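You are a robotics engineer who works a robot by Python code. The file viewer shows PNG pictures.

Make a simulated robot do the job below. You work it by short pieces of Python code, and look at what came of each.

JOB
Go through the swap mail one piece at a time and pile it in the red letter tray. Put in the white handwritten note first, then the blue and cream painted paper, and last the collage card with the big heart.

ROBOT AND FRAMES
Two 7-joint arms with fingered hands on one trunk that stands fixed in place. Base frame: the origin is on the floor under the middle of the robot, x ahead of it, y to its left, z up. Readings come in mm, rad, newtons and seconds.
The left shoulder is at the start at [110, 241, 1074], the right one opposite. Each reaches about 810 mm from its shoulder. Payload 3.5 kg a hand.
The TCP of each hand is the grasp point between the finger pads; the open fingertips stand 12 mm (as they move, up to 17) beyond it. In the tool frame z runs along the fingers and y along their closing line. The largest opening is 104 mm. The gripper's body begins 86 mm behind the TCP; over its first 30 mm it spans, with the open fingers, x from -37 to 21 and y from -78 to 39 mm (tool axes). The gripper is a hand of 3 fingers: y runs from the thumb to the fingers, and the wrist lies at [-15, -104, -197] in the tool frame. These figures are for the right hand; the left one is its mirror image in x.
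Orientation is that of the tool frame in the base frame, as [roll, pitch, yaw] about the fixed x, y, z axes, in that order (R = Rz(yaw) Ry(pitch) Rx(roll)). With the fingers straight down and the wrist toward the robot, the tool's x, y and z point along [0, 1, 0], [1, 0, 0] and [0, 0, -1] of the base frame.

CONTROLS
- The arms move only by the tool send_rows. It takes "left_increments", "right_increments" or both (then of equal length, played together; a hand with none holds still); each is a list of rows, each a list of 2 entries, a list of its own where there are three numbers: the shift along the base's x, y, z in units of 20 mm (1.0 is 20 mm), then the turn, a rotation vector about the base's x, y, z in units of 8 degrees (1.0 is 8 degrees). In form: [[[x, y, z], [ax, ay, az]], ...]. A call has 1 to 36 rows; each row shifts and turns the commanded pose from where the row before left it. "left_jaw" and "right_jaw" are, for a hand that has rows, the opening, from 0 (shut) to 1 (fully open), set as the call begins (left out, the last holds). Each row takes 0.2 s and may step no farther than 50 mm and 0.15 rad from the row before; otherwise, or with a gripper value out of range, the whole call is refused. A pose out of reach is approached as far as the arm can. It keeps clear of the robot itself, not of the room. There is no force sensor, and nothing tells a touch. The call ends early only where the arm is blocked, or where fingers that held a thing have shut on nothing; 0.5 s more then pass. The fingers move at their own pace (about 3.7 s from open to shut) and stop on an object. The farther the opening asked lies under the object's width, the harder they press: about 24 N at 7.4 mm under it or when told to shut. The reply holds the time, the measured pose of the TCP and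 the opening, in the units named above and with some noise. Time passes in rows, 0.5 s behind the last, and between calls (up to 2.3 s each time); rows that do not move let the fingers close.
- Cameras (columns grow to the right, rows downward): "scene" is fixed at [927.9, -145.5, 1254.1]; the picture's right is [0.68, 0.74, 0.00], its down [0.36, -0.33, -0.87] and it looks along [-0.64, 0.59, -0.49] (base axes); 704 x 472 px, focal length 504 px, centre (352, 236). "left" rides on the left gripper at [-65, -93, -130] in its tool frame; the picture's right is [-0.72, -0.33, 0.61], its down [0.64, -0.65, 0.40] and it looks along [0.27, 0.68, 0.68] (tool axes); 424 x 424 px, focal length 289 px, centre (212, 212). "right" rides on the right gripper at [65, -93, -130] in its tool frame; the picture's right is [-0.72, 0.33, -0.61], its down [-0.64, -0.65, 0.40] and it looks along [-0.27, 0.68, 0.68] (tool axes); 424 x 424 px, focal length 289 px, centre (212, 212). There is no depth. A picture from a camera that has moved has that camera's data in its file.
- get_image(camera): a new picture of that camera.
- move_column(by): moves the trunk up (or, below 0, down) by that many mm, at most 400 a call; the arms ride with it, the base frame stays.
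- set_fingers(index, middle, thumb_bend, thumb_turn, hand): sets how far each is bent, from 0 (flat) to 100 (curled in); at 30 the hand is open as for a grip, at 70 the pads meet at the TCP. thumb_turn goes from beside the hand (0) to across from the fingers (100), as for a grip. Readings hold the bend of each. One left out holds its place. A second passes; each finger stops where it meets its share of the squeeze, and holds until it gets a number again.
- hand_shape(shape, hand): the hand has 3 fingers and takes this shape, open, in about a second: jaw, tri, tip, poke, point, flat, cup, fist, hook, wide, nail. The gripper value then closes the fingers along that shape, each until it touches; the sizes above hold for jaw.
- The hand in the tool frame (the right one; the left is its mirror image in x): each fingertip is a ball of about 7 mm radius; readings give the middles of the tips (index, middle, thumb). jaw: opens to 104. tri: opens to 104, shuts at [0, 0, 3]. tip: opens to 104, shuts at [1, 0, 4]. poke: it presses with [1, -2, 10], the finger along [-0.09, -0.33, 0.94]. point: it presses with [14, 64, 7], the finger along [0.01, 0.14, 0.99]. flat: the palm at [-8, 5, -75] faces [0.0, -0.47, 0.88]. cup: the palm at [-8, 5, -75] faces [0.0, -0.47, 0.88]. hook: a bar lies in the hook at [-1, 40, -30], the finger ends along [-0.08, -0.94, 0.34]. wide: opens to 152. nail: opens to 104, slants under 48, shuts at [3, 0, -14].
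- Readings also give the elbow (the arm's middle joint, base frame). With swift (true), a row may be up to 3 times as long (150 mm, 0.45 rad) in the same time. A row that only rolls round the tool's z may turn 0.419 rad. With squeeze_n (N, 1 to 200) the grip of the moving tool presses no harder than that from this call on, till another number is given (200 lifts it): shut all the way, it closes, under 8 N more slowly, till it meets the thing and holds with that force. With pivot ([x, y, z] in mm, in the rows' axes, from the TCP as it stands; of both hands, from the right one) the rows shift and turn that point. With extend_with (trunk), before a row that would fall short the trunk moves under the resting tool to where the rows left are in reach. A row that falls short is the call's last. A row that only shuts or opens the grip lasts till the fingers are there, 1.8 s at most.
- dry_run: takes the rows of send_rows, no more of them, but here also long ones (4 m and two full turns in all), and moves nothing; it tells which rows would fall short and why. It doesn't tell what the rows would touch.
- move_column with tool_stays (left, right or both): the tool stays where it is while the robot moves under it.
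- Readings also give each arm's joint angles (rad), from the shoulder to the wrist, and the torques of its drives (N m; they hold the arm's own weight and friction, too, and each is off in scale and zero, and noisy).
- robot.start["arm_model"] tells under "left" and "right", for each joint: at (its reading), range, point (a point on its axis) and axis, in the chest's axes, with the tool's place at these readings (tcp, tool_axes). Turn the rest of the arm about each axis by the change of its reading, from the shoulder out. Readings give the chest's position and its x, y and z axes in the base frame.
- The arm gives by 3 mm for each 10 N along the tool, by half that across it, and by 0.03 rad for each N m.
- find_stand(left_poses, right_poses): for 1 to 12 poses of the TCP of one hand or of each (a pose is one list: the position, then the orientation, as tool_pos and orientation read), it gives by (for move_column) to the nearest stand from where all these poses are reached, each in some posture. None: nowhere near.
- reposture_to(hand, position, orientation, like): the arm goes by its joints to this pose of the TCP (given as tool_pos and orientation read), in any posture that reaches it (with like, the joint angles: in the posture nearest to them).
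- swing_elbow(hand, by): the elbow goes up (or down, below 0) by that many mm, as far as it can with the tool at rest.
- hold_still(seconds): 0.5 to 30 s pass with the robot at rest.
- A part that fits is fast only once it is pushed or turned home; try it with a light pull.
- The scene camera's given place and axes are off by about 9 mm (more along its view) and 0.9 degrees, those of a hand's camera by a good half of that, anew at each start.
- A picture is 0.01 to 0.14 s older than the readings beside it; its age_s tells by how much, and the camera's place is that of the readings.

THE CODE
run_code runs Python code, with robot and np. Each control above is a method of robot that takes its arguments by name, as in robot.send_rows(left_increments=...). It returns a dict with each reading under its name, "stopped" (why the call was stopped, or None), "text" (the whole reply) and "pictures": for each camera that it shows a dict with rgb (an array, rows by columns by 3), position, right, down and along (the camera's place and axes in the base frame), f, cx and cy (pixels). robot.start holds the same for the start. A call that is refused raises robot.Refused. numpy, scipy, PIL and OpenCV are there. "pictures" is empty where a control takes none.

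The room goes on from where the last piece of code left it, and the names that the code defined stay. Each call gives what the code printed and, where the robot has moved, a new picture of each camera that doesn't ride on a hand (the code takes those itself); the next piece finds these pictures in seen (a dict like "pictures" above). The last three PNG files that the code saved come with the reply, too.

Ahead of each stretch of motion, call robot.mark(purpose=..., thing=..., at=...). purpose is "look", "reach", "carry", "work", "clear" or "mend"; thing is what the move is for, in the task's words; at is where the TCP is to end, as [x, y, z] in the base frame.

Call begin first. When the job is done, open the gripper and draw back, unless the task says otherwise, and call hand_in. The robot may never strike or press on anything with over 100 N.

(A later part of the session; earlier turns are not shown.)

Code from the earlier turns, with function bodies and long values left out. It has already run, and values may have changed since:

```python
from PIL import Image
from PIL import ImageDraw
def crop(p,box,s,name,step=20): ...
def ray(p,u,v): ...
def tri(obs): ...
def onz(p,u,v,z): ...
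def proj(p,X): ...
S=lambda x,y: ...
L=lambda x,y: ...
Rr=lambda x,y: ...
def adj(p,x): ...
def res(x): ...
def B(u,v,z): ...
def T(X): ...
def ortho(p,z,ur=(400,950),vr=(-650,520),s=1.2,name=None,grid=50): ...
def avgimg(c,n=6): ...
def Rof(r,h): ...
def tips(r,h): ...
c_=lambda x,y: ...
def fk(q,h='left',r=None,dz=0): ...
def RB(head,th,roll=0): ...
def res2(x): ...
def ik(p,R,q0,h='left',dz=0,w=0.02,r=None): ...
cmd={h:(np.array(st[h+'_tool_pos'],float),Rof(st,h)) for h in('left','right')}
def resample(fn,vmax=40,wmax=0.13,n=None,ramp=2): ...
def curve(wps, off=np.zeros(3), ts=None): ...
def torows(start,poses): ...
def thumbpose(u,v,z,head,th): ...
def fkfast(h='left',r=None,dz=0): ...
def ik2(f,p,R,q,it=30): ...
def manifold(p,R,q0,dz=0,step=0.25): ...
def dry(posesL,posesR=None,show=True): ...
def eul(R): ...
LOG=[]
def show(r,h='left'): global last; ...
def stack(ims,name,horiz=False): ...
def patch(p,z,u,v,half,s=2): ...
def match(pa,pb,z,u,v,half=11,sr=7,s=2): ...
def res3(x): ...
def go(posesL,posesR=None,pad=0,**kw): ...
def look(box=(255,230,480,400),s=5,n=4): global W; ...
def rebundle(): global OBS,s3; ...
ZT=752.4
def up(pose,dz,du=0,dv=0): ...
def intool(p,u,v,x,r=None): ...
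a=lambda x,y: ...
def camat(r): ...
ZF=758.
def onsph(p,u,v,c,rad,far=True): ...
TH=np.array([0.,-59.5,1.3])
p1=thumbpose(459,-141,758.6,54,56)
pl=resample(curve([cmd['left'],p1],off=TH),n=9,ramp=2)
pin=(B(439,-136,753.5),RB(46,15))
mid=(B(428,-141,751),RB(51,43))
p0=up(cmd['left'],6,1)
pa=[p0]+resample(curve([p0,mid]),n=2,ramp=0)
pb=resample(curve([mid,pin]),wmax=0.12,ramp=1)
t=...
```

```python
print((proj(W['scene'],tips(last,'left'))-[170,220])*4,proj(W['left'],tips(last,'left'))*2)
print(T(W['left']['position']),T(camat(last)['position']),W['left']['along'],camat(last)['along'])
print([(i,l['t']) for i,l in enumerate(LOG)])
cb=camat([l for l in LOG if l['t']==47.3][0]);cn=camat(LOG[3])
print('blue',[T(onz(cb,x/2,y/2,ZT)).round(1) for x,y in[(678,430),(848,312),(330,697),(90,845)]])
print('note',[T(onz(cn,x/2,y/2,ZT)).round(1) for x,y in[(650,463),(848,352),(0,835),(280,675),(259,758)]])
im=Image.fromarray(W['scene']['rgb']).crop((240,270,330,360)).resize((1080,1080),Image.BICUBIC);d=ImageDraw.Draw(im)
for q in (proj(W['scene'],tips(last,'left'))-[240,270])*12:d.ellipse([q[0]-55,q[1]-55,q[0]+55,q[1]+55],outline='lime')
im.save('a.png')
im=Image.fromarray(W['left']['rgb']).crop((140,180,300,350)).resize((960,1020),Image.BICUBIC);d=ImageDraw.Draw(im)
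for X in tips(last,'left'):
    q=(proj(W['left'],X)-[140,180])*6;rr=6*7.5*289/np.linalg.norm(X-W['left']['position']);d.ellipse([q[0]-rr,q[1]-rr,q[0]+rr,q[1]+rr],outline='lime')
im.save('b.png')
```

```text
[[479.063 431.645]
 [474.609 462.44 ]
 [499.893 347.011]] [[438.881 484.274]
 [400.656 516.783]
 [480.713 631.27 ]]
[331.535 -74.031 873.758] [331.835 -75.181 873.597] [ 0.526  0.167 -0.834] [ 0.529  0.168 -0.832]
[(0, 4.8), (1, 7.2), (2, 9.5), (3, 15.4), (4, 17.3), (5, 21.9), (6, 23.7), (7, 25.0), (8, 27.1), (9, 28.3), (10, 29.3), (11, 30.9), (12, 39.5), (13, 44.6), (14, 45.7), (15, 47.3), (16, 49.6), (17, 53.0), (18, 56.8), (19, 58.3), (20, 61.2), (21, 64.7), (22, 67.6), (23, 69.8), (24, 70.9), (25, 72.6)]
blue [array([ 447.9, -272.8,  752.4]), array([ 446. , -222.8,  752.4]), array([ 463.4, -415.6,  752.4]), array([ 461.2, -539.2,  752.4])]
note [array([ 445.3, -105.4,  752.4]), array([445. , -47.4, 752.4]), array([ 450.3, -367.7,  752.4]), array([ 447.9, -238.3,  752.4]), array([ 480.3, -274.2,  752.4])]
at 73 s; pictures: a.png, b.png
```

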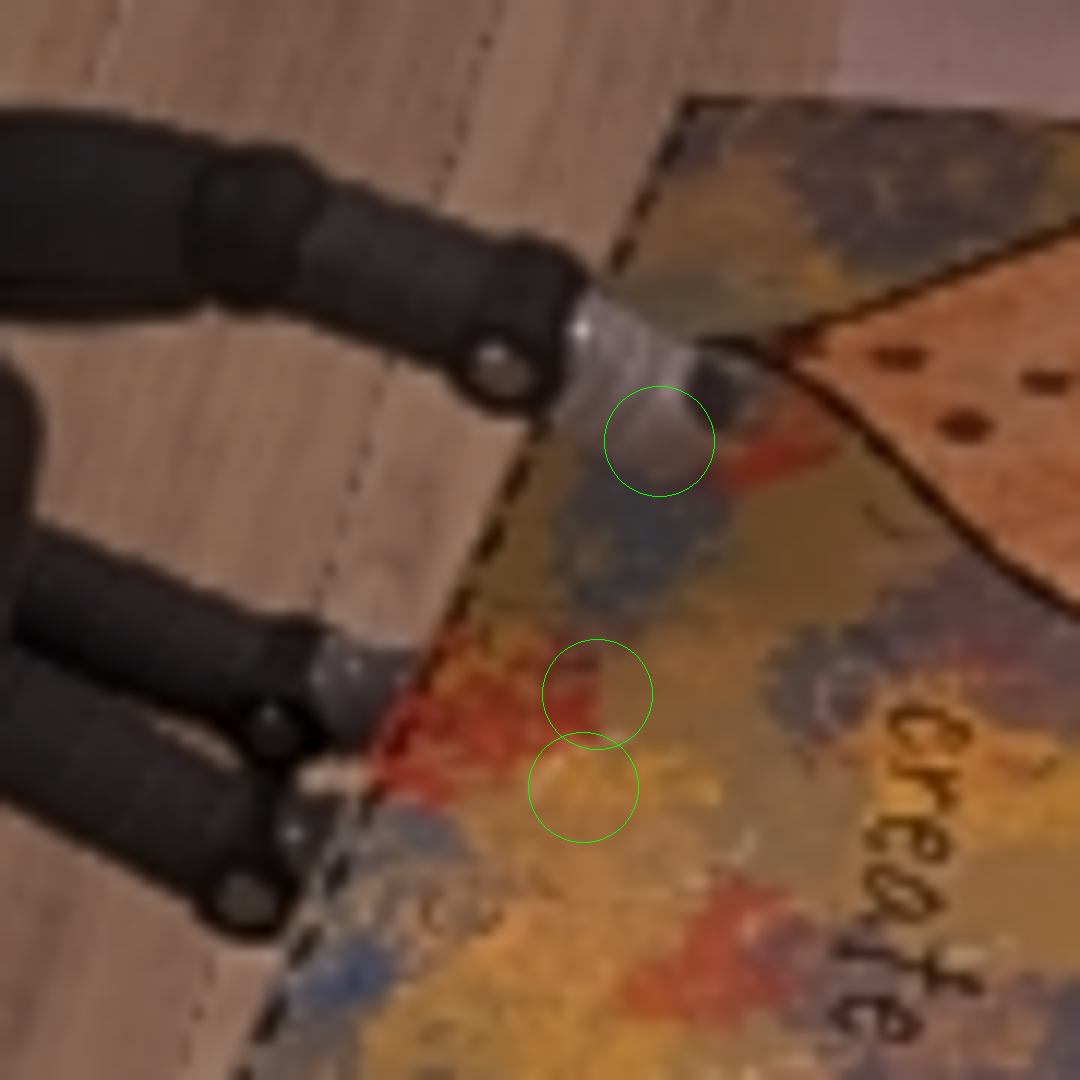

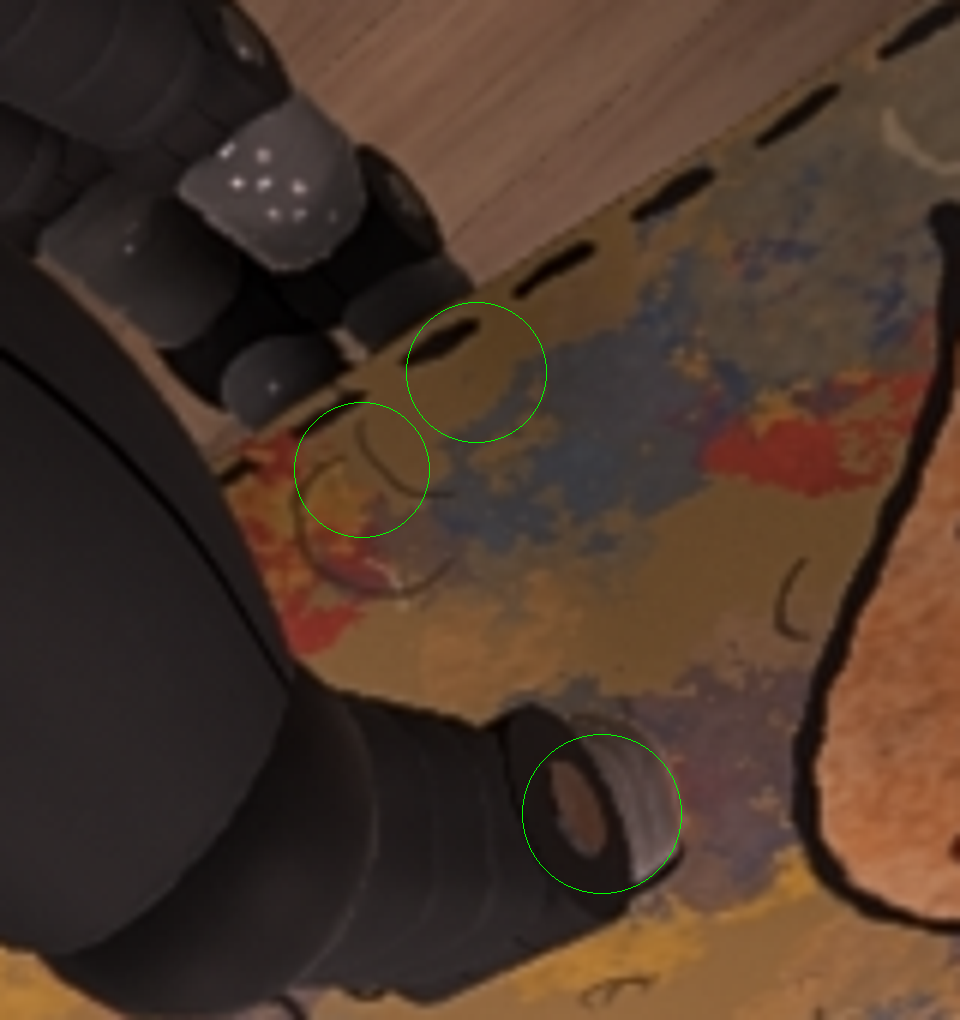

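```python
r=go([up(cmd['left'],-1.5,-3)],pad=2,left_jaw=0)
crop(robot.get_image(camera='left')['pictures']['left'],(0,0,424,424),2,'c.png')
look(box=(170,220,430,420),s=4,n=1)
```

```text
stopped None t 73.7
 tcp T [ 436.1 -135.7  752.9] err [0.1 0.3 0.9] rot err [ 0.19 -0.02 -0.  ] open 11.1 bend [67.0, 67.0, 65.0, 100.0]
 tips tool [[-5.7, 11.4, 3.9], [10.7, 11.3, 4.5], [0.5, -13.8, 3.3]] T [[436.8, -130.0, 740.9], [437.7, -146.3, 740.8], [442.8, -136.1, 765.4]]
 q [1.803, 0.267, -2.258, 2.258, 0.941, -1.723, -0.187] tau [12.03, 0.38, 2.74, 2.1, 0.01, -0.51, -0.01] elbow [407.4, 298.0, 1048.4] chest [91.3, 0.3, 1079.3]
["left joints allow a turn about the tool's z of: [1.571, -0.873]"]
at 75 s; pictures: scene, c.png, a.png, b.png
```

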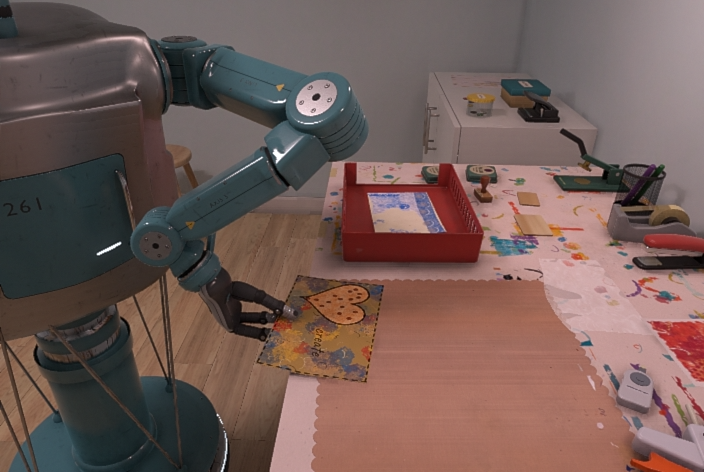

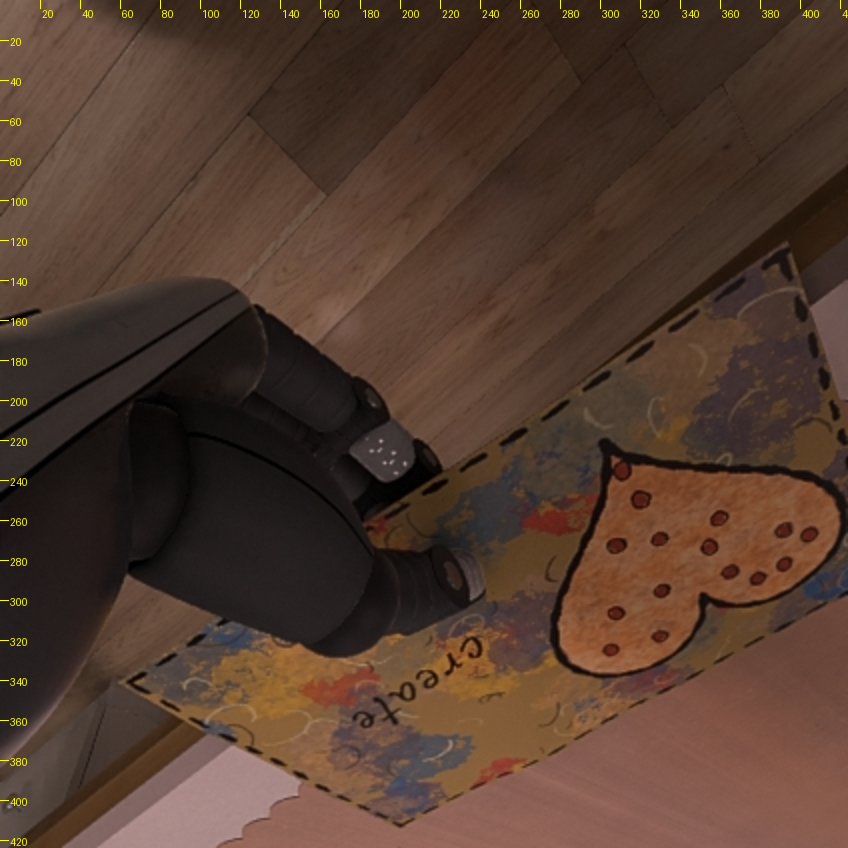

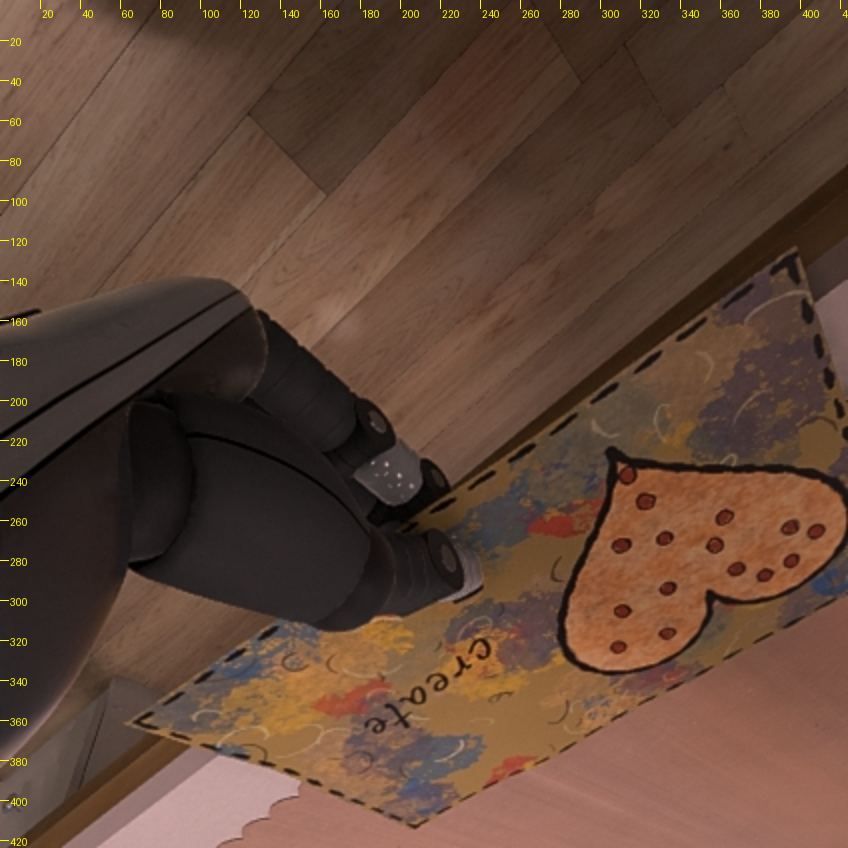

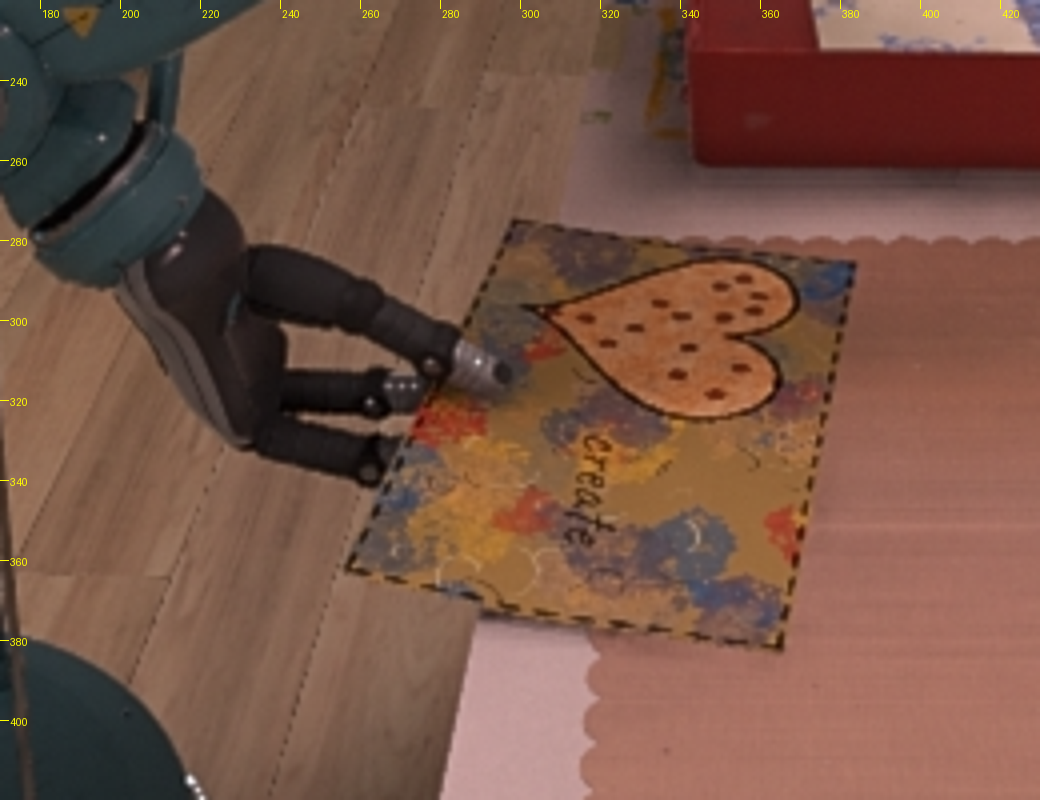

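```python
robot.mark(purpose='carry',thing='collage card with the big heart',at=B(598,228,790).round().tolist())
pl=resample(curve([cmd['left'],(B(455,-135,798),RB(48,15)),(B(545,-115,858),RB(58,19))]),vmax=26,wmax=0.1,ramp=3)
t=dry(pl)
if 'every row' in t:
    r=go(pl);look(box=(240,150,520,380),s=4)
```

```text
10 every row is in reach
stopped None t 77.3
 tcp T [ 544.8 -114.5  858.9] err [-0.2  0.5  0.9] rot err [ 0.09 -0.12 -0.09] open 0.2 bend [70.0, 71.0, 70.0, 100.0]
 tips tool [[-7.0, 1.8, 4.5], [10.8, 2.0, 5.0], [-0.3, -10.4, 3.6]] T [[546.8, -106.8, 855.7], [551.2, -124.1, 855.4], [551.4, -112.7, 867.6]]
 q [2.147, 0.698, -2.143, 2.248, 1.197, -1.628, -0.578] tau [12.59, -0.54, 3.47, 0.7, -0.27, -0.47, -0.03] elbow [348.9, 417.7, 1140.6] chest [89.9, 0.0, 1079.6]
["left joints allow a turn about the tool's z of: [1.745, -0.698]"]
at 77 s; pictures: scene, a.png, b.png
```

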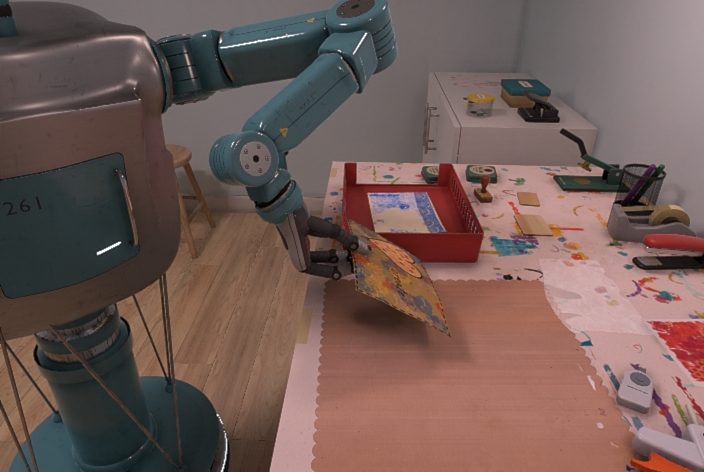

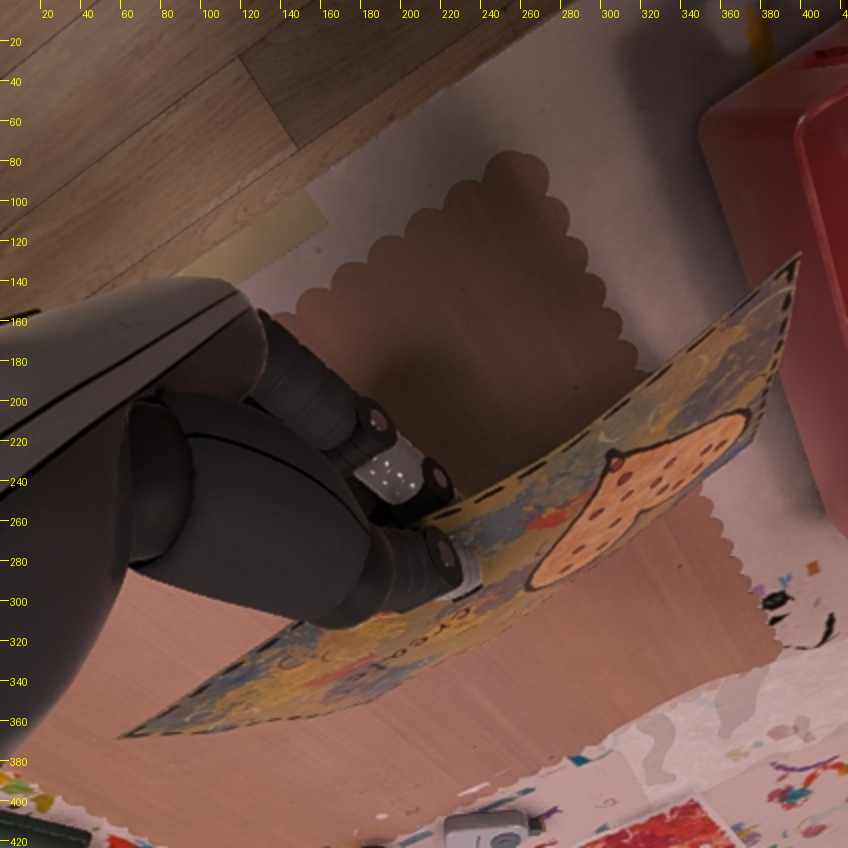

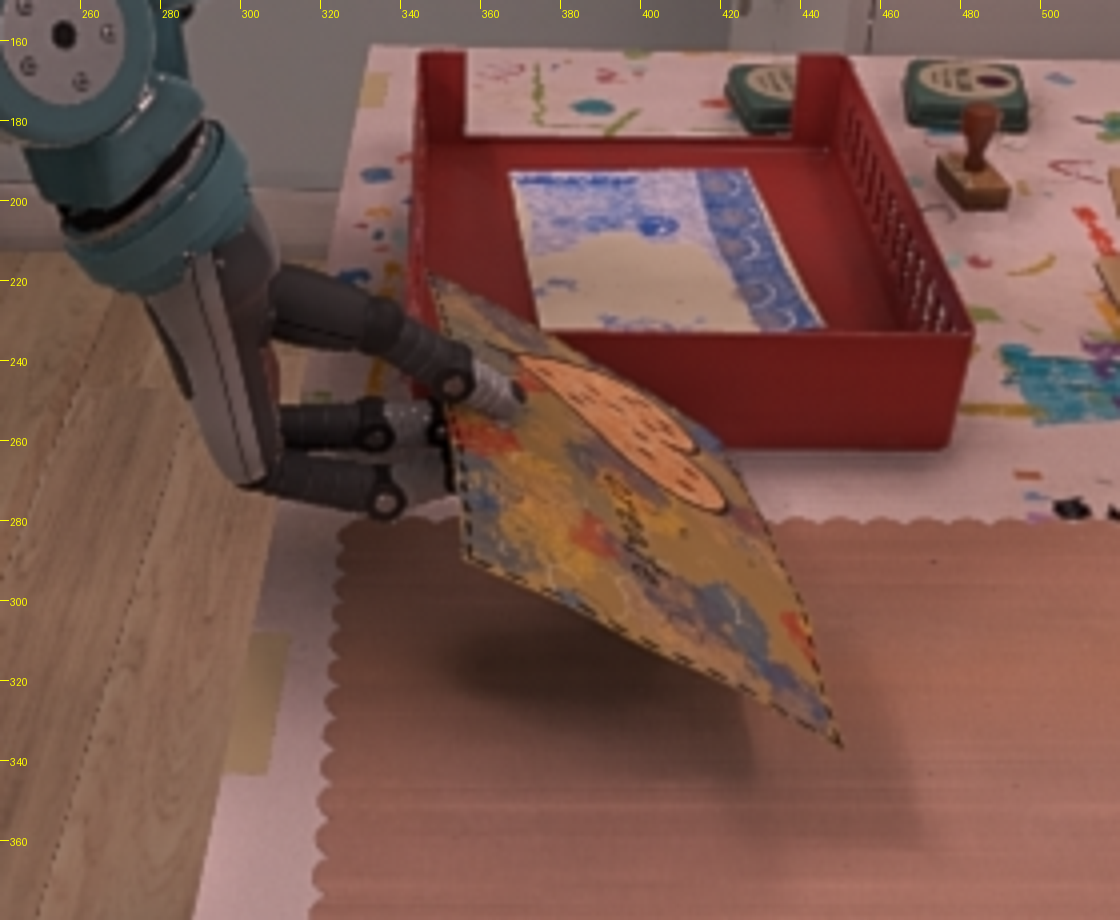

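```python
Rt=Rof(last,'left');pt_=np.array(last['left_tool_pos']);INH={}
for n,a_,b_ in[('nearL',(427,271),(801,251)),('nearR',(463,560),(115,739)),('farR',(844,749),(366,703)),('farL',(722,442),(752,446))]:
    x,e=tri([(W['scene'],240+a_[0]/4,150+a_[1]/4),(W['left'],b_[0]/2,b_[1]/2)]);INH[n]=Rt.T@(x-pt_);print(n,T(x).round(),INH[n].round(),e)
print([np.linalg.norm(INH[a]-INH[b]).round() for a,b in[('nearL','nearR'),('nearR','farR'),('farR','farL'),('farL','nearL')]])
wp=[cmd['left'],(B(585,-95,915),RB(64,18)),(B(632,50,930),RB(72,20)),(B(618,215,918),RB(60,22)),(B(612,228,870),RB(55,24))]
pl=resample(curve(wp),vmax=30,wmax=0.1,ramp=2)
for p,R in pl:print(T(p).round(),[T(p+R@x).round().tolist() for x in INH.values()])
dry(pl+[(B(605,228,790),RB(55,40)),(B(580,222,785),RB(55,82)),(B(580,222,880),RB(60,75))]);
```

```text
nearL [518.  -1. 860.] [-117.   -1.   -1.] [1.7, 1.7]
nearR [ 541. -227.  875.] [108.  -6. -33.] [1.5, 1.5]
farR [ 669. -220.  797.] [130.  27. 112.] [1.7, 1.7]
farL [648.   6. 777.] [-95.  36. 147.] [0.1, 0.1]
[np.float64(228.0), np.float64(150.0), np.float64(228.0), np.float64(154.0)]
[ 550. -115.  867.] [[521.0, -2.0, 868.0], [547.0, -227.0, 883.0], [675.0, -218.0, 805.0], [651.0, 7.0, 785.0]]
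[ 560. -113.  884.] [[528.0, -0.0, 885.0], [560.0, -225.0, 900.0], [688.0, -213.0, 822.0], [658.0, 12.0, 803.0]]
[ 575. -104.  907.] [[539.0, 7.0, 909.0], [580.0, -216.0, 923.0], [708.0, -198.0, 847.0], [669.0, 26.0, 828.0]]
[594. -84. 919.] [[552.0, 26.0, 920.0], [604.0, -195.0, 934.0], [731.0, -171.0, 858.0], [681.0, 50.0, 839.0]]
[606. -57. 923.] [[560.0, 51.0, 924.0], [620.0, -168.0, 939.0], [746.0, -139.0, 862.0], [688.0, 80.0, 843.0]]
[615. -28. 926.] [[566.0, 78.0, 928.0], [633.0, -139.0, 942.0], [757.0, -107.0, 865.0], [692.0, 110.0, 845.0]]
[623.   0. 928.] [[571.0, 105.0, 930.0], [644.0, -110.0, 945.0], [766.0, -75.0, 866.0], [696.0, 141.0, 846.0]]
[629.  30. 930.] [[575.0, 134.0, 931.0], [652.0, -80.0, 946.0], [773.0, -43.0, 866.0], [699.0, 171.0, 846.0]]
[633.  59. 930.] [[579.0, 163.0, 931.0], [656.0, -50.0, 947.0], [777.0, -13.0, 866.0], [702.0, 201.0, 846.0]]
[634.  89. 929.] [[582.0, 194.0, 931.0], [655.0, -21.0, 946.0], [776.0, 14.0, 865.0], [705.0, 229.0, 845.0]]
[632. 119. 928.] [[584.0, 225.0, 930.0], [651.0, 8.0, 945.0], [773.0, 40.0, 863.0], [707.0, 257.0, 843.0]]
[630. 149. 927.] [[585.0, 257.0, 928.0], [644.0, 38.0, 944.0], [767.0, 64.0, 861.0], [709.0, 284.0, 841.0]]
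[626. 178. 925.] [[586.0, 288.0, 926.0], [635.0, 67.0, 942.0], [759.0, 88.0, 859.0], [711.0, 309.0, 838.0]]
[620. 207. 920.] [[587.0, 319.0, 922.0], [624.0, 95.0, 938.0], [747.0, 109.0, 854.0], [712.0, 333.0, 833.0]]
[614. 224. 900.] [[588.0, 338.0, 901.0], [610.0, 112.0, 918.0], [732.0, 117.0, 831.0], [712.0, 343.0, 809.0]]
[612. 227. 880.] [[590.0, 342.0, 881.0], [605.0, 116.0, 898.0], [727.0, 117.0, 810.0], [713.0, 343.0, 788.0]]
[612. 228. 870.] [[591.0, 343.0, 871.0], [604.0, 116.0, 889.0], [724.0, 116.0, 800.0], [713.0, 342.0, 778.0]]
20 every row is in reach
at 77 s; pictures: scene
```

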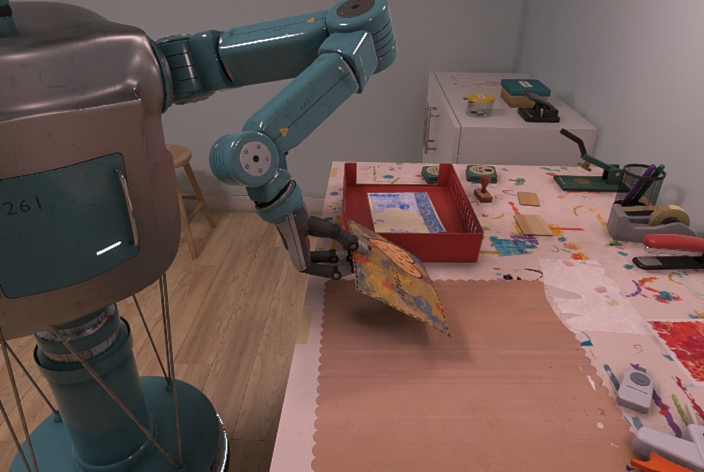

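```python
wp=[cmd['left'],(B(582,-104,924),RB(63,17)),(B(632,50,935),RB(71,19)),(B(618,212,922),RB(60,21)),(B(612,226,872),RB(55,24))]
pl=resample(curve(wp),vmax=30,wmax=0.1,ramp=2)
for p,R in pl[:7]:print(T(p).round(),[T(p+R@x).round().tolist() for x in INH.values()])
t=dry(pl+[(B(606,226,788),RB(55,38)),(B(580,222,785),RB(55,82)),(B(580,222,880),RB(60,75))])
if 'every row' in t:
    robot.mark(purpose='carry',thing='collage card with the big heart',at=B(606,226,788).round().tolist())
    r=go(pl);look(box=(300,100,500,270),s=5)
```

```text
[ 549. -116.  867.] [[521.0, -3.0, 868.0], [546.0, -229.0, 883.0], [674.0, -220.0, 805.0], [651.0, 6.0, 786.0]]
[ 557. -117.  884.] [[527.0, -5.0, 886.0], [555.0, -230.0, 900.0], [684.0, -219.0, 823.0], [657.0, 7.0, 805.0]]
[ 569. -114.  910.] [[536.0, -2.0, 911.0], [571.0, -226.0, 925.0], [700.0, -211.0, 850.0], [667.0, 14.0, 832.0]]
[586. -99. 926.] [[548.0, 12.0, 927.0], [593.0, -211.0, 941.0], [722.0, -190.0, 867.0], [679.0, 33.0, 848.0]]
[599. -73. 929.] [[557.0, 36.0, 931.0], [610.0, -185.0, 945.0], [738.0, -160.0, 870.0], [687.0, 61.0, 851.0]]
[609. -46. 932.] [[563.0, 61.0, 933.0], [623.0, -158.0, 947.0], [750.0, -129.0, 872.0], [692.0, 91.0, 853.0]]
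[617. -19. 933.] [[569.0, 88.0, 934.0], [635.0, -130.0, 949.0], [760.0, -98.0, 873.0], [696.0, 120.0, 854.0]]
21 every row is in reach
stopped None t 81.3
 tcp T [611.6 226.1 872.8] err [-0.4  0.1  0.8] rot err [ 0.21 -0.07  0.05] open 0.2 bend [70.0, 71.0, 70.0, 100.0]
 tips tool [[-7.0, 1.8, 4.5], [10.8, 2.0, 5.0], [-0.3, -10.4, 3.6]] T [[613.8, 233.6, 869.3], [617.2, 216.2, 868.9], [619.0, 227.7, 880.9]]
 q [2.169, 2.358, -1.824, 2.457, 0.967, -1.503, -2.093] tau [-1.7, -3.44, 4.1, 1.36, -0.3, 0.08, -0.06] elbow [-71.0, 474.9, 1002.9] chest [90.4, -0.7, 1078.1]
["left joints allow a turn about the tool's z of: [1.222, -0.524]"]
at 81 s; pictures: scene, a.png, b.png
```

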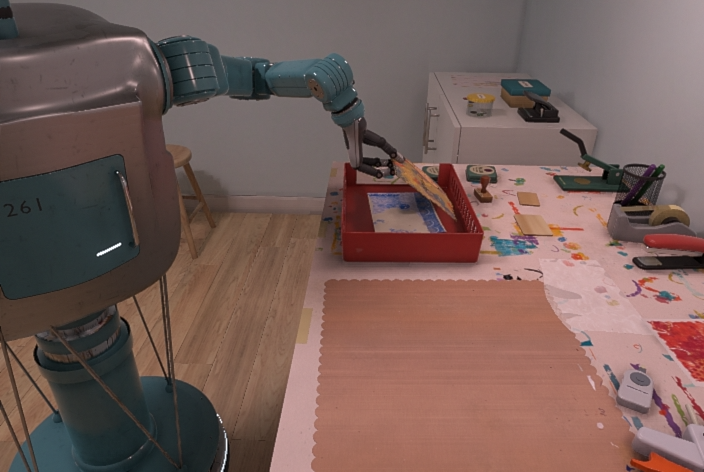

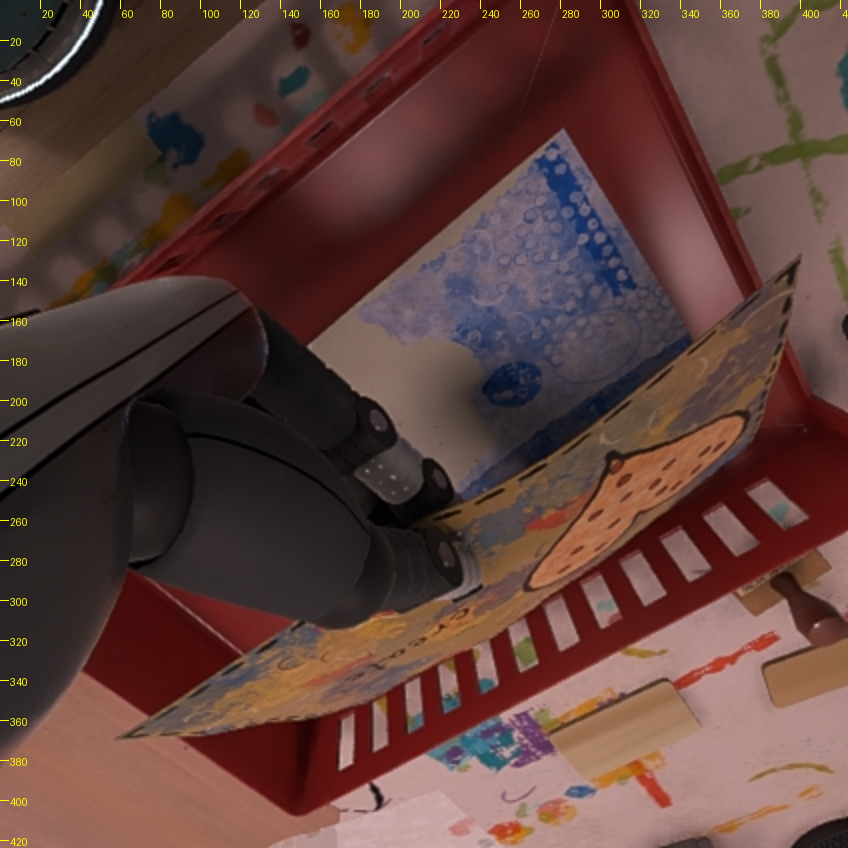

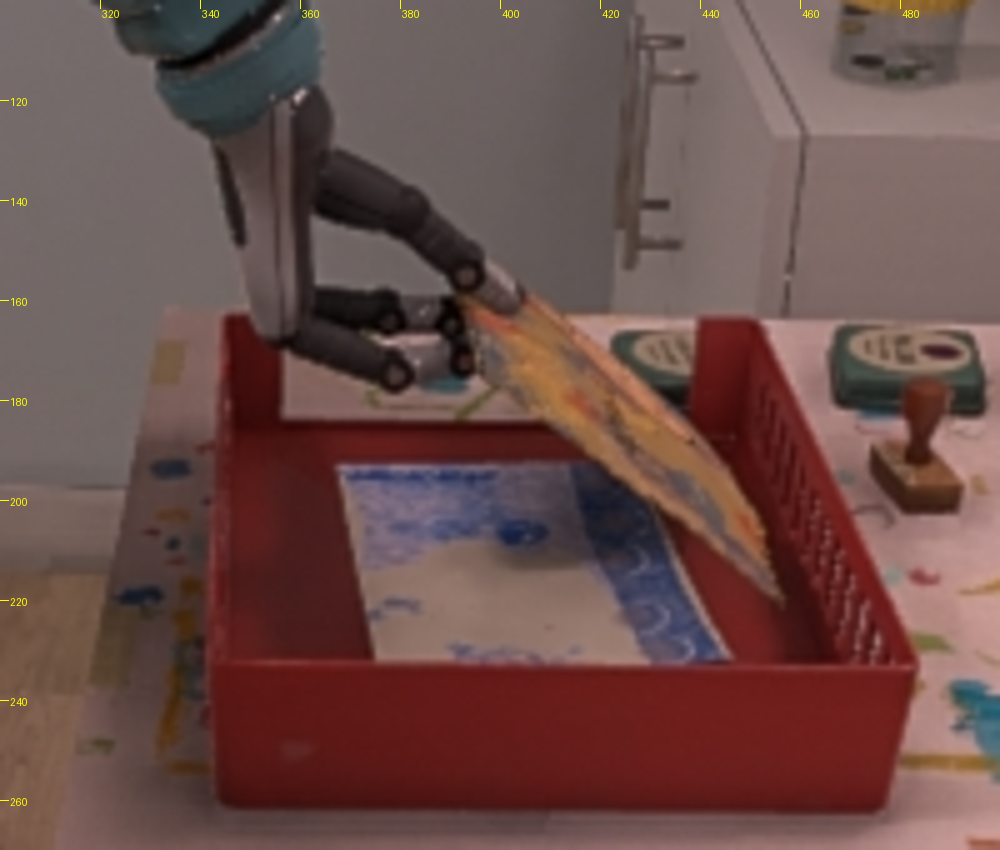

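```python
print('near rim inner',[T(onz(W['left'],x/2,y/2,815.4)).round(1) for x,y in[(180,272),(350,135),(510,5)]])
print('far rim',[T(onz(W['left'],x/2,y/2,815.4)).round(1) for x,y in[(305,812),(560,683),(845,535)]])
print('blue',[T(onz(W['left'],x/2,y/2,ZF+1)).round(1) for x,y in[(563,127),(308,346)]])
print((proj(W['scene'],tips(last,'left'))-[300,100])*5)
BK=[]
for (x,y),xt in[((398,392),22),((330,368),22),((285,348),20),((256,333),15),((245,300),5),((232,240),0),((215,160),0),((200,132),0),((160,95),5)]:
    b=intool(W['scene'],300+x/5,100+y/5,xt);BK.append(b);print(b.round(),T(np.array(last['left_tool_pos'])+Rof(last,'left')@b).round())
for th,u,z in[(38,606,788),(44,603,788)]:
    R=RB(55,th);print(th,[T(B(u,226,z)+R@b).round().tolist() for b in BK])
```

```text
near rim inner [array([509.1, 195.6, 815.4]), array([507.4, 264.5, 815.4]), array([505.9, 320.6, 815.4])]
far rim [array([756.2,  49.2, 815.4]), array([753.2, 207.1, 815.4]), array([748.4, 349.4, 815.4])]
blue [array([548.2, 332.8, 759. ]), array([562.2, 196.5, 759. ])]
[[492.687 317.452]
 [502.926 334.175]
 [507.544 296.247]]
[ 22.  37. -28.] [575. 197. 851.]
[ 22.  37. -59.] [548. 192. 862.]
[ 20.  37. -79.] [530. 191. 871.]
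[ 15.  37. -91.] [518. 194. 876.]
[  5.  29. -98.] [513. 204. 886.]
[   0.    9. -111.] [508. 208. 909.]
[   0.  -18. -131.] [501. 206. 942.]
[   0.  -26. -141.] [495. 205. 954.]
[   5.  -35. -162.] [481. 198. 970.]
38 [[565.0, 197.0, 777.0], [542.0, 192.0, 795.0], [526.0, 192.0, 807.0], [516.0, 195.0, 815.0], [514.0, 205.0, 826.0], [514.0, 210.0, 849.0], [516.0, 210.0, 883.0], [513.0, 210.0, 895.0], [503.0, 203.0, 915.0]]
44 [[562.0, 196.0, 781.0], [540.0, 192.0, 802.0], [526.0, 192.0, 816.0], [516.0, 195.0, 825.0], [515.0, 205.0, 835.0], [518.0, 211.0, 859.0], [523.0, 212.0, 892.0], [521.0, 212.0, 905.0], [513.0, 205.0, 925.0]]
at 81 s; pictures: none, as the robot has not moved
```

```python
plc=(B(598,226,789),RB(56,47))
robot.mark(purpose='carry',thing='collage card with the big heart',at=plc[0].round().tolist())
pl=resample(curve([cmd['left'],(B(609,226,825),RB(55.5,31)),plc]),n=9,ramp=2)
for p,R in pl:print(T(p).round(),[T(p+R@(b*[0,1,1]+[-10,0,0]))[[0,2]].round().tolist() for b in BK[1:6]])
t=dry(pl)
if 'every row' in t:
    r=go(pl);look(box=(300,110,500,270),s=6)
```

```text
[612. 226. 866.] [[542.0, 856.0], [525.0, 865.0], [514.0, 870.0], [511.0, 880.0], [507.0, 904.0]]
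[611. 226. 853.] [[541.0, 845.0], [524.0, 854.0], [514.0, 860.0], [511.0, 870.0], [507.0, 894.0]]
[610. 226. 834.] [[540.0, 830.0], [523.0, 840.0], [513.0, 846.0], [511.0, 856.0], [508.0, 880.0]]
[608. 226. 819.] [[538.0, 819.0], [522.0, 830.0], [512.0, 837.0], [510.0, 847.0], [509.0, 871.0]]
[606. 226. 808.] [[536.0, 812.0], [520.0, 824.0], [511.0, 832.0], [510.0, 842.0], [511.0, 866.0]]
[603. 226. 799.] [[534.0, 808.0], [519.0, 821.0], [510.0, 829.0], [510.0, 840.0], [512.0, 863.0]]
[601. 226. 793.] [[532.0, 806.0], [518.0, 820.0], [509.0, 828.0], [510.0, 839.0], [513.0, 863.0]]
[599. 226. 790.] [[531.0, 806.0], [517.0, 821.0], [509.0, 829.0], [510.0, 840.0], [514.0, 864.0]]
[598. 226. 789.] [[530.0, 806.0], [517.0, 821.0], [509.0, 830.0], [510.0, 841.0], [515.0, 864.0]]
9 every row is in reach
stopped None t 83.7
 tcp T [598.1 227.1 788. ] err [ 0.1  1.1 -1. ] rot err [ 0.05 -0.24 -0.09] open 0.2 bend [70.0, 71.0, 70.0, 100.0]
 tips tool [[-7.0, 1.8, 4.5], [10.8, 1.2, 4.0], [-0.3, -10.4, 3.6]] T [[598.6, 234.2, 783.5], [602.0, 216.8, 784.3], [607.9, 229.3, 792.5]]
 q [2.166, 2.211, -1.986, 2.171, 1.239, -1.511, -2.161] tau [-0.42, -3.87, 4.65, 1.49, 0.06, -0.11, -0.02] elbow [-34.2, 496.4, 1011.0] chest [90.4, -0.4, 1080.3]
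["left joints allow a turn about the tool's z of: [2.094, -2.967]"]
at 84 s; pictures: scene, a.png, b.png
```

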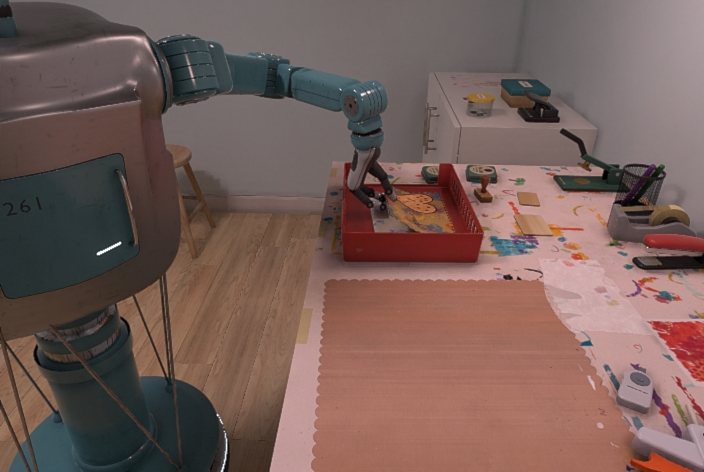

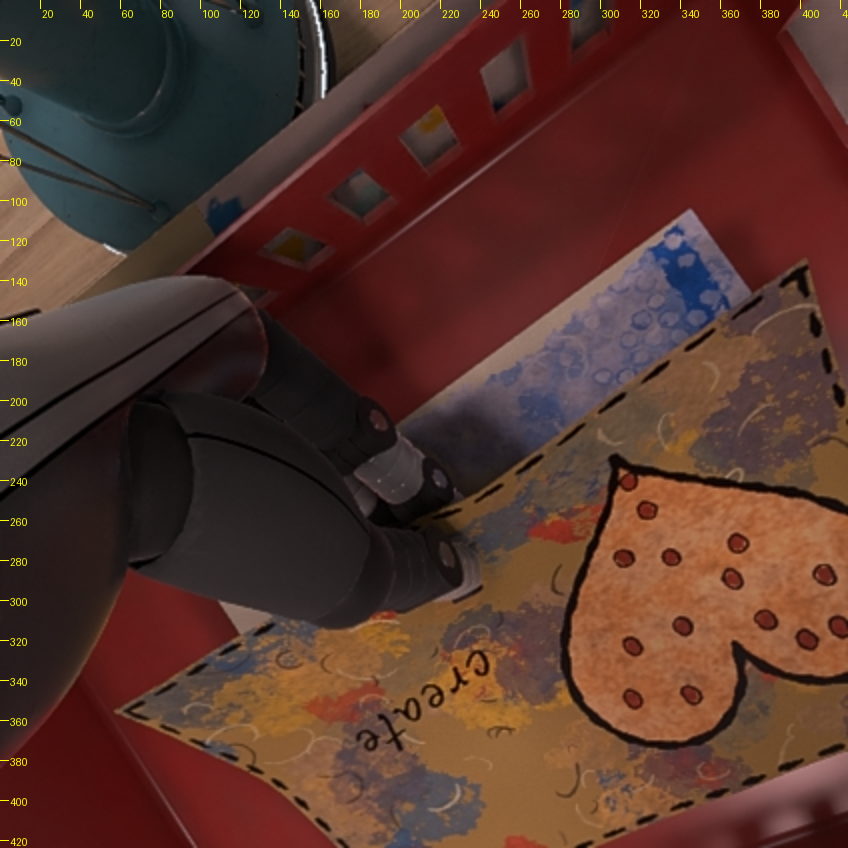

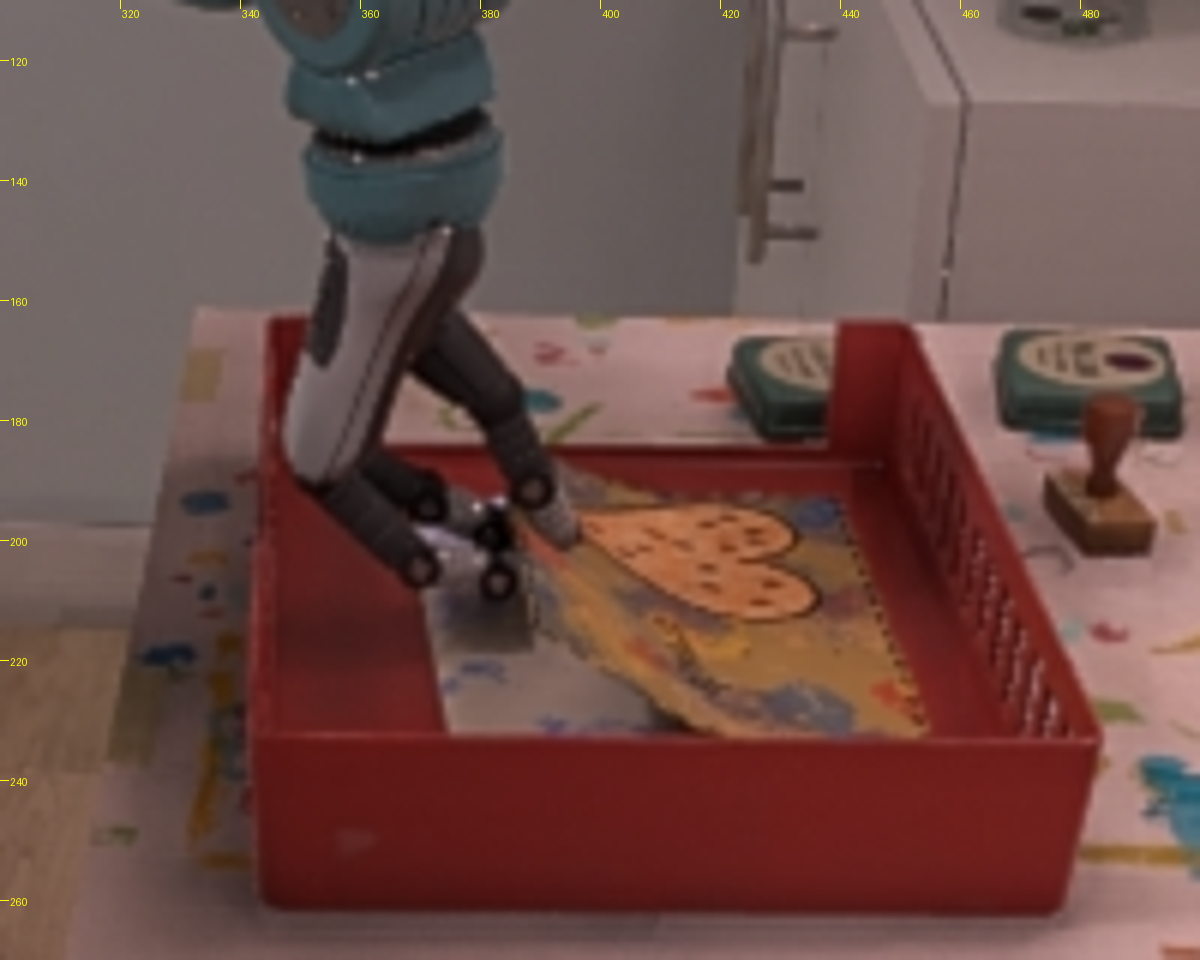

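```python
tg=(B(582,224,785),RB(56,76))
robot.mark(purpose='clear',thing='collage card with the big heart',at=tg[0].round().tolist())
pl=[cmd['left']]+resample(curve([cmd['left'],tg]),wmax=0.12);t=dry(pl)
if 'every row' in t:
    r=go(pl,left_jaw=0.2);look(box=(300,110,500,270),s=6)
```

```text
8 every row is in reach
stopped None t 86.3
 tcp T [581.2 223.8 785. ] err [-0.8 -0.2  0. ] rot err [ 0.14 -0.23 -0.15] open 21.5 bend [62.0, 63.0, 62.0, 100.0]
 tips tool [[-6.5, 17.7, 4.1], [11.9, 17.4, 5.0], [0.1, -17.6, 3.3]] T [[564.1, 227.1, 776.7], [568.1, 209.2, 775.9], [598.7, 227.1, 786.1]]
 q [2.147, 1.96, -2.002, 1.752, 1.716, -1.742, -2.332] tau [1.56, -4.01, 4.54, 1.18, 0.28, -0.33, 0.01] elbow [26.7, 529.2, 1033.0] chest [90.1, -0.5, 1080.7]
["left joints allow a turn about the tool's z of: [1.222, -2.269]"]
at 86 s; pictures: scene, a.png, b.png
```

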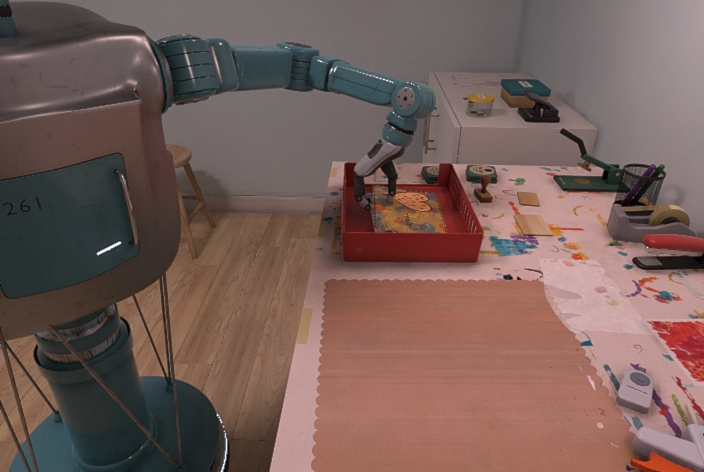

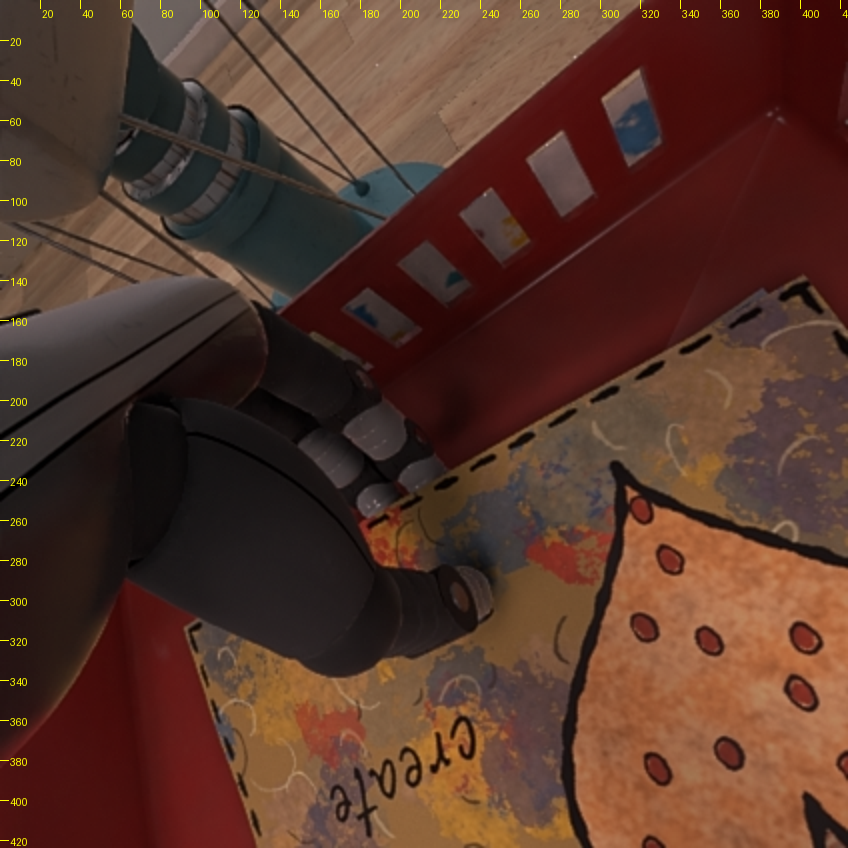

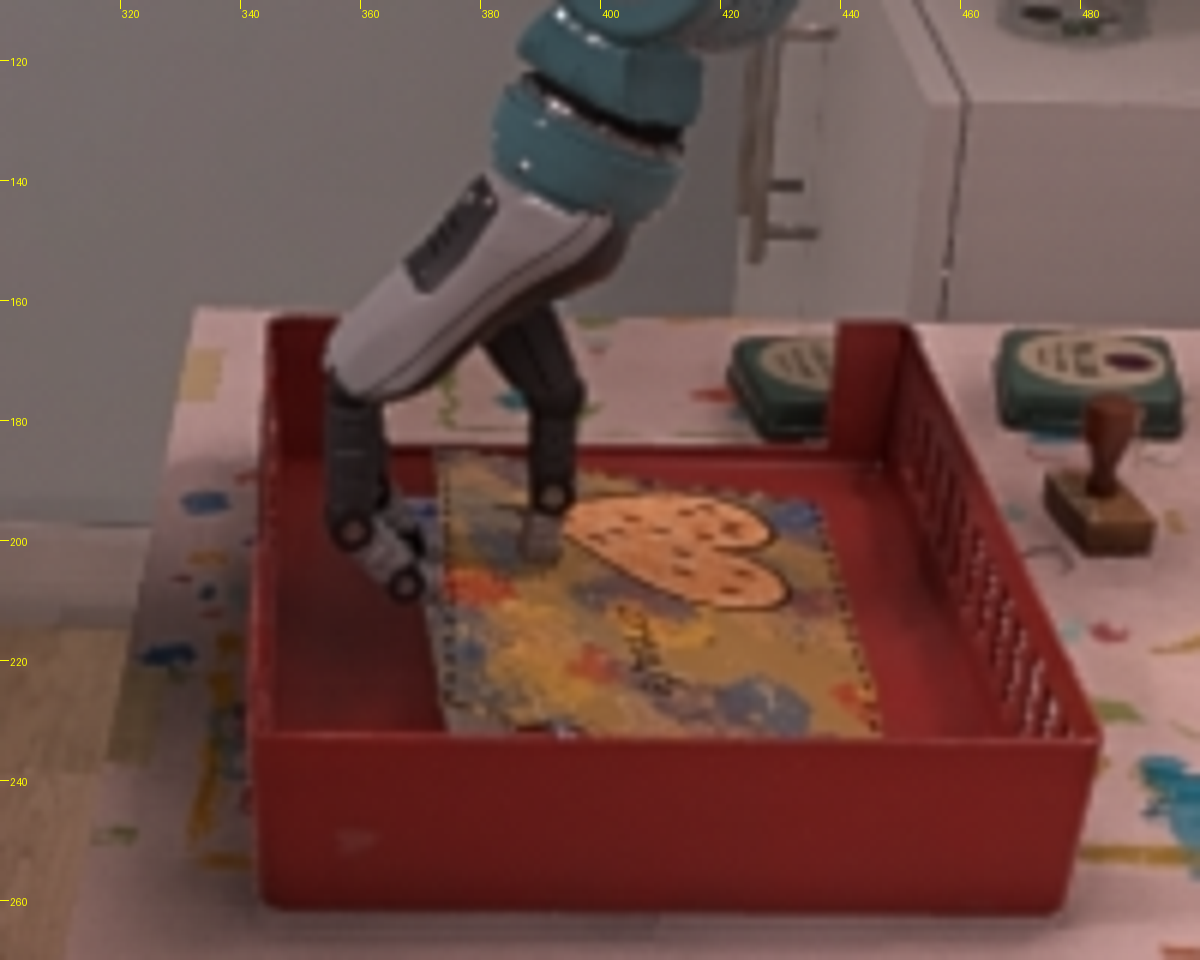

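```python
tg=(B(584,224,781),RB(57,88))
robot.mark(purpose='clear',thing='collage card with the big heart',at=tg[0].round().tolist())
pl=resample(curve([cmd['left'],tg]),n=3,ramp=1);t=dry(pl+[(B(590,215,850),RB(70,82))])
if 'every row' in t:
    r=go(pl);r=go([],pad=1,left_jaw=0.5);look(box=(300,110,500,270),s=6,n=2)
```

```text
4 every row is in reach
stopped None t 87.3
 tcp T [584.3 223.7 780.4] err [ 0.3 -0.3 -0.6] rot err [-0.03  0.09  0.11] open 21.5 bend [62.0, 63.0, 62.0, 100.0]
 tips tool [[-6.5, 17.7, 4.1], [11.9, 17.4, 5.0], [0.1, -17.6, 3.3]] T [[565.8, 226.3, 775.7], [569.9, 208.4, 774.8], [601.6, 227.3, 777.7]]
 q [2.08, 1.803, -2.063, 1.491, 1.922, -1.798, -2.442] tau [3.94, -2.89, 4.54, 0.83, 0.3, -0.36, 0.11] elbow [71.7, 536.9, 1050.4] chest [90.6, -0.4, 1080.1]
["left joints allow a turn about the tool's z of: [0.873, -4.887]"]
stopped None t 88.3
 tcp T [584.3 223.5 780.5] err [ 0.3 -0.5 -0.5] rot err [ 0.15 -0.16  0.06] open 50.0 bend [50.0, 50.0, 52.0, 100.0]
 tips tool [[-6.6, 34.2, 4.3], [11.3, 33.4, 4.3], [0.2, -33.8, 3.2]] T [[549.6, 222.9, 774.9], [554.2, 205.5, 774.9], [617.5, 230.4, 778.6]]
 q [2.082, 1.805, -2.063, 1.494, 1.92, -1.796, -2.442] tau [3.41, -2.9, 4.61, 0.62, 0.34, -0.43, 0.1] elbow [69.2, 540.8, 1053.1] chest [90.4, -0.4, 1080.2]
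["left joints allow a turn about the tool's z of: [0.873, -4.887]"]
at 88 s; pictures: scene, a.png, b.png
```

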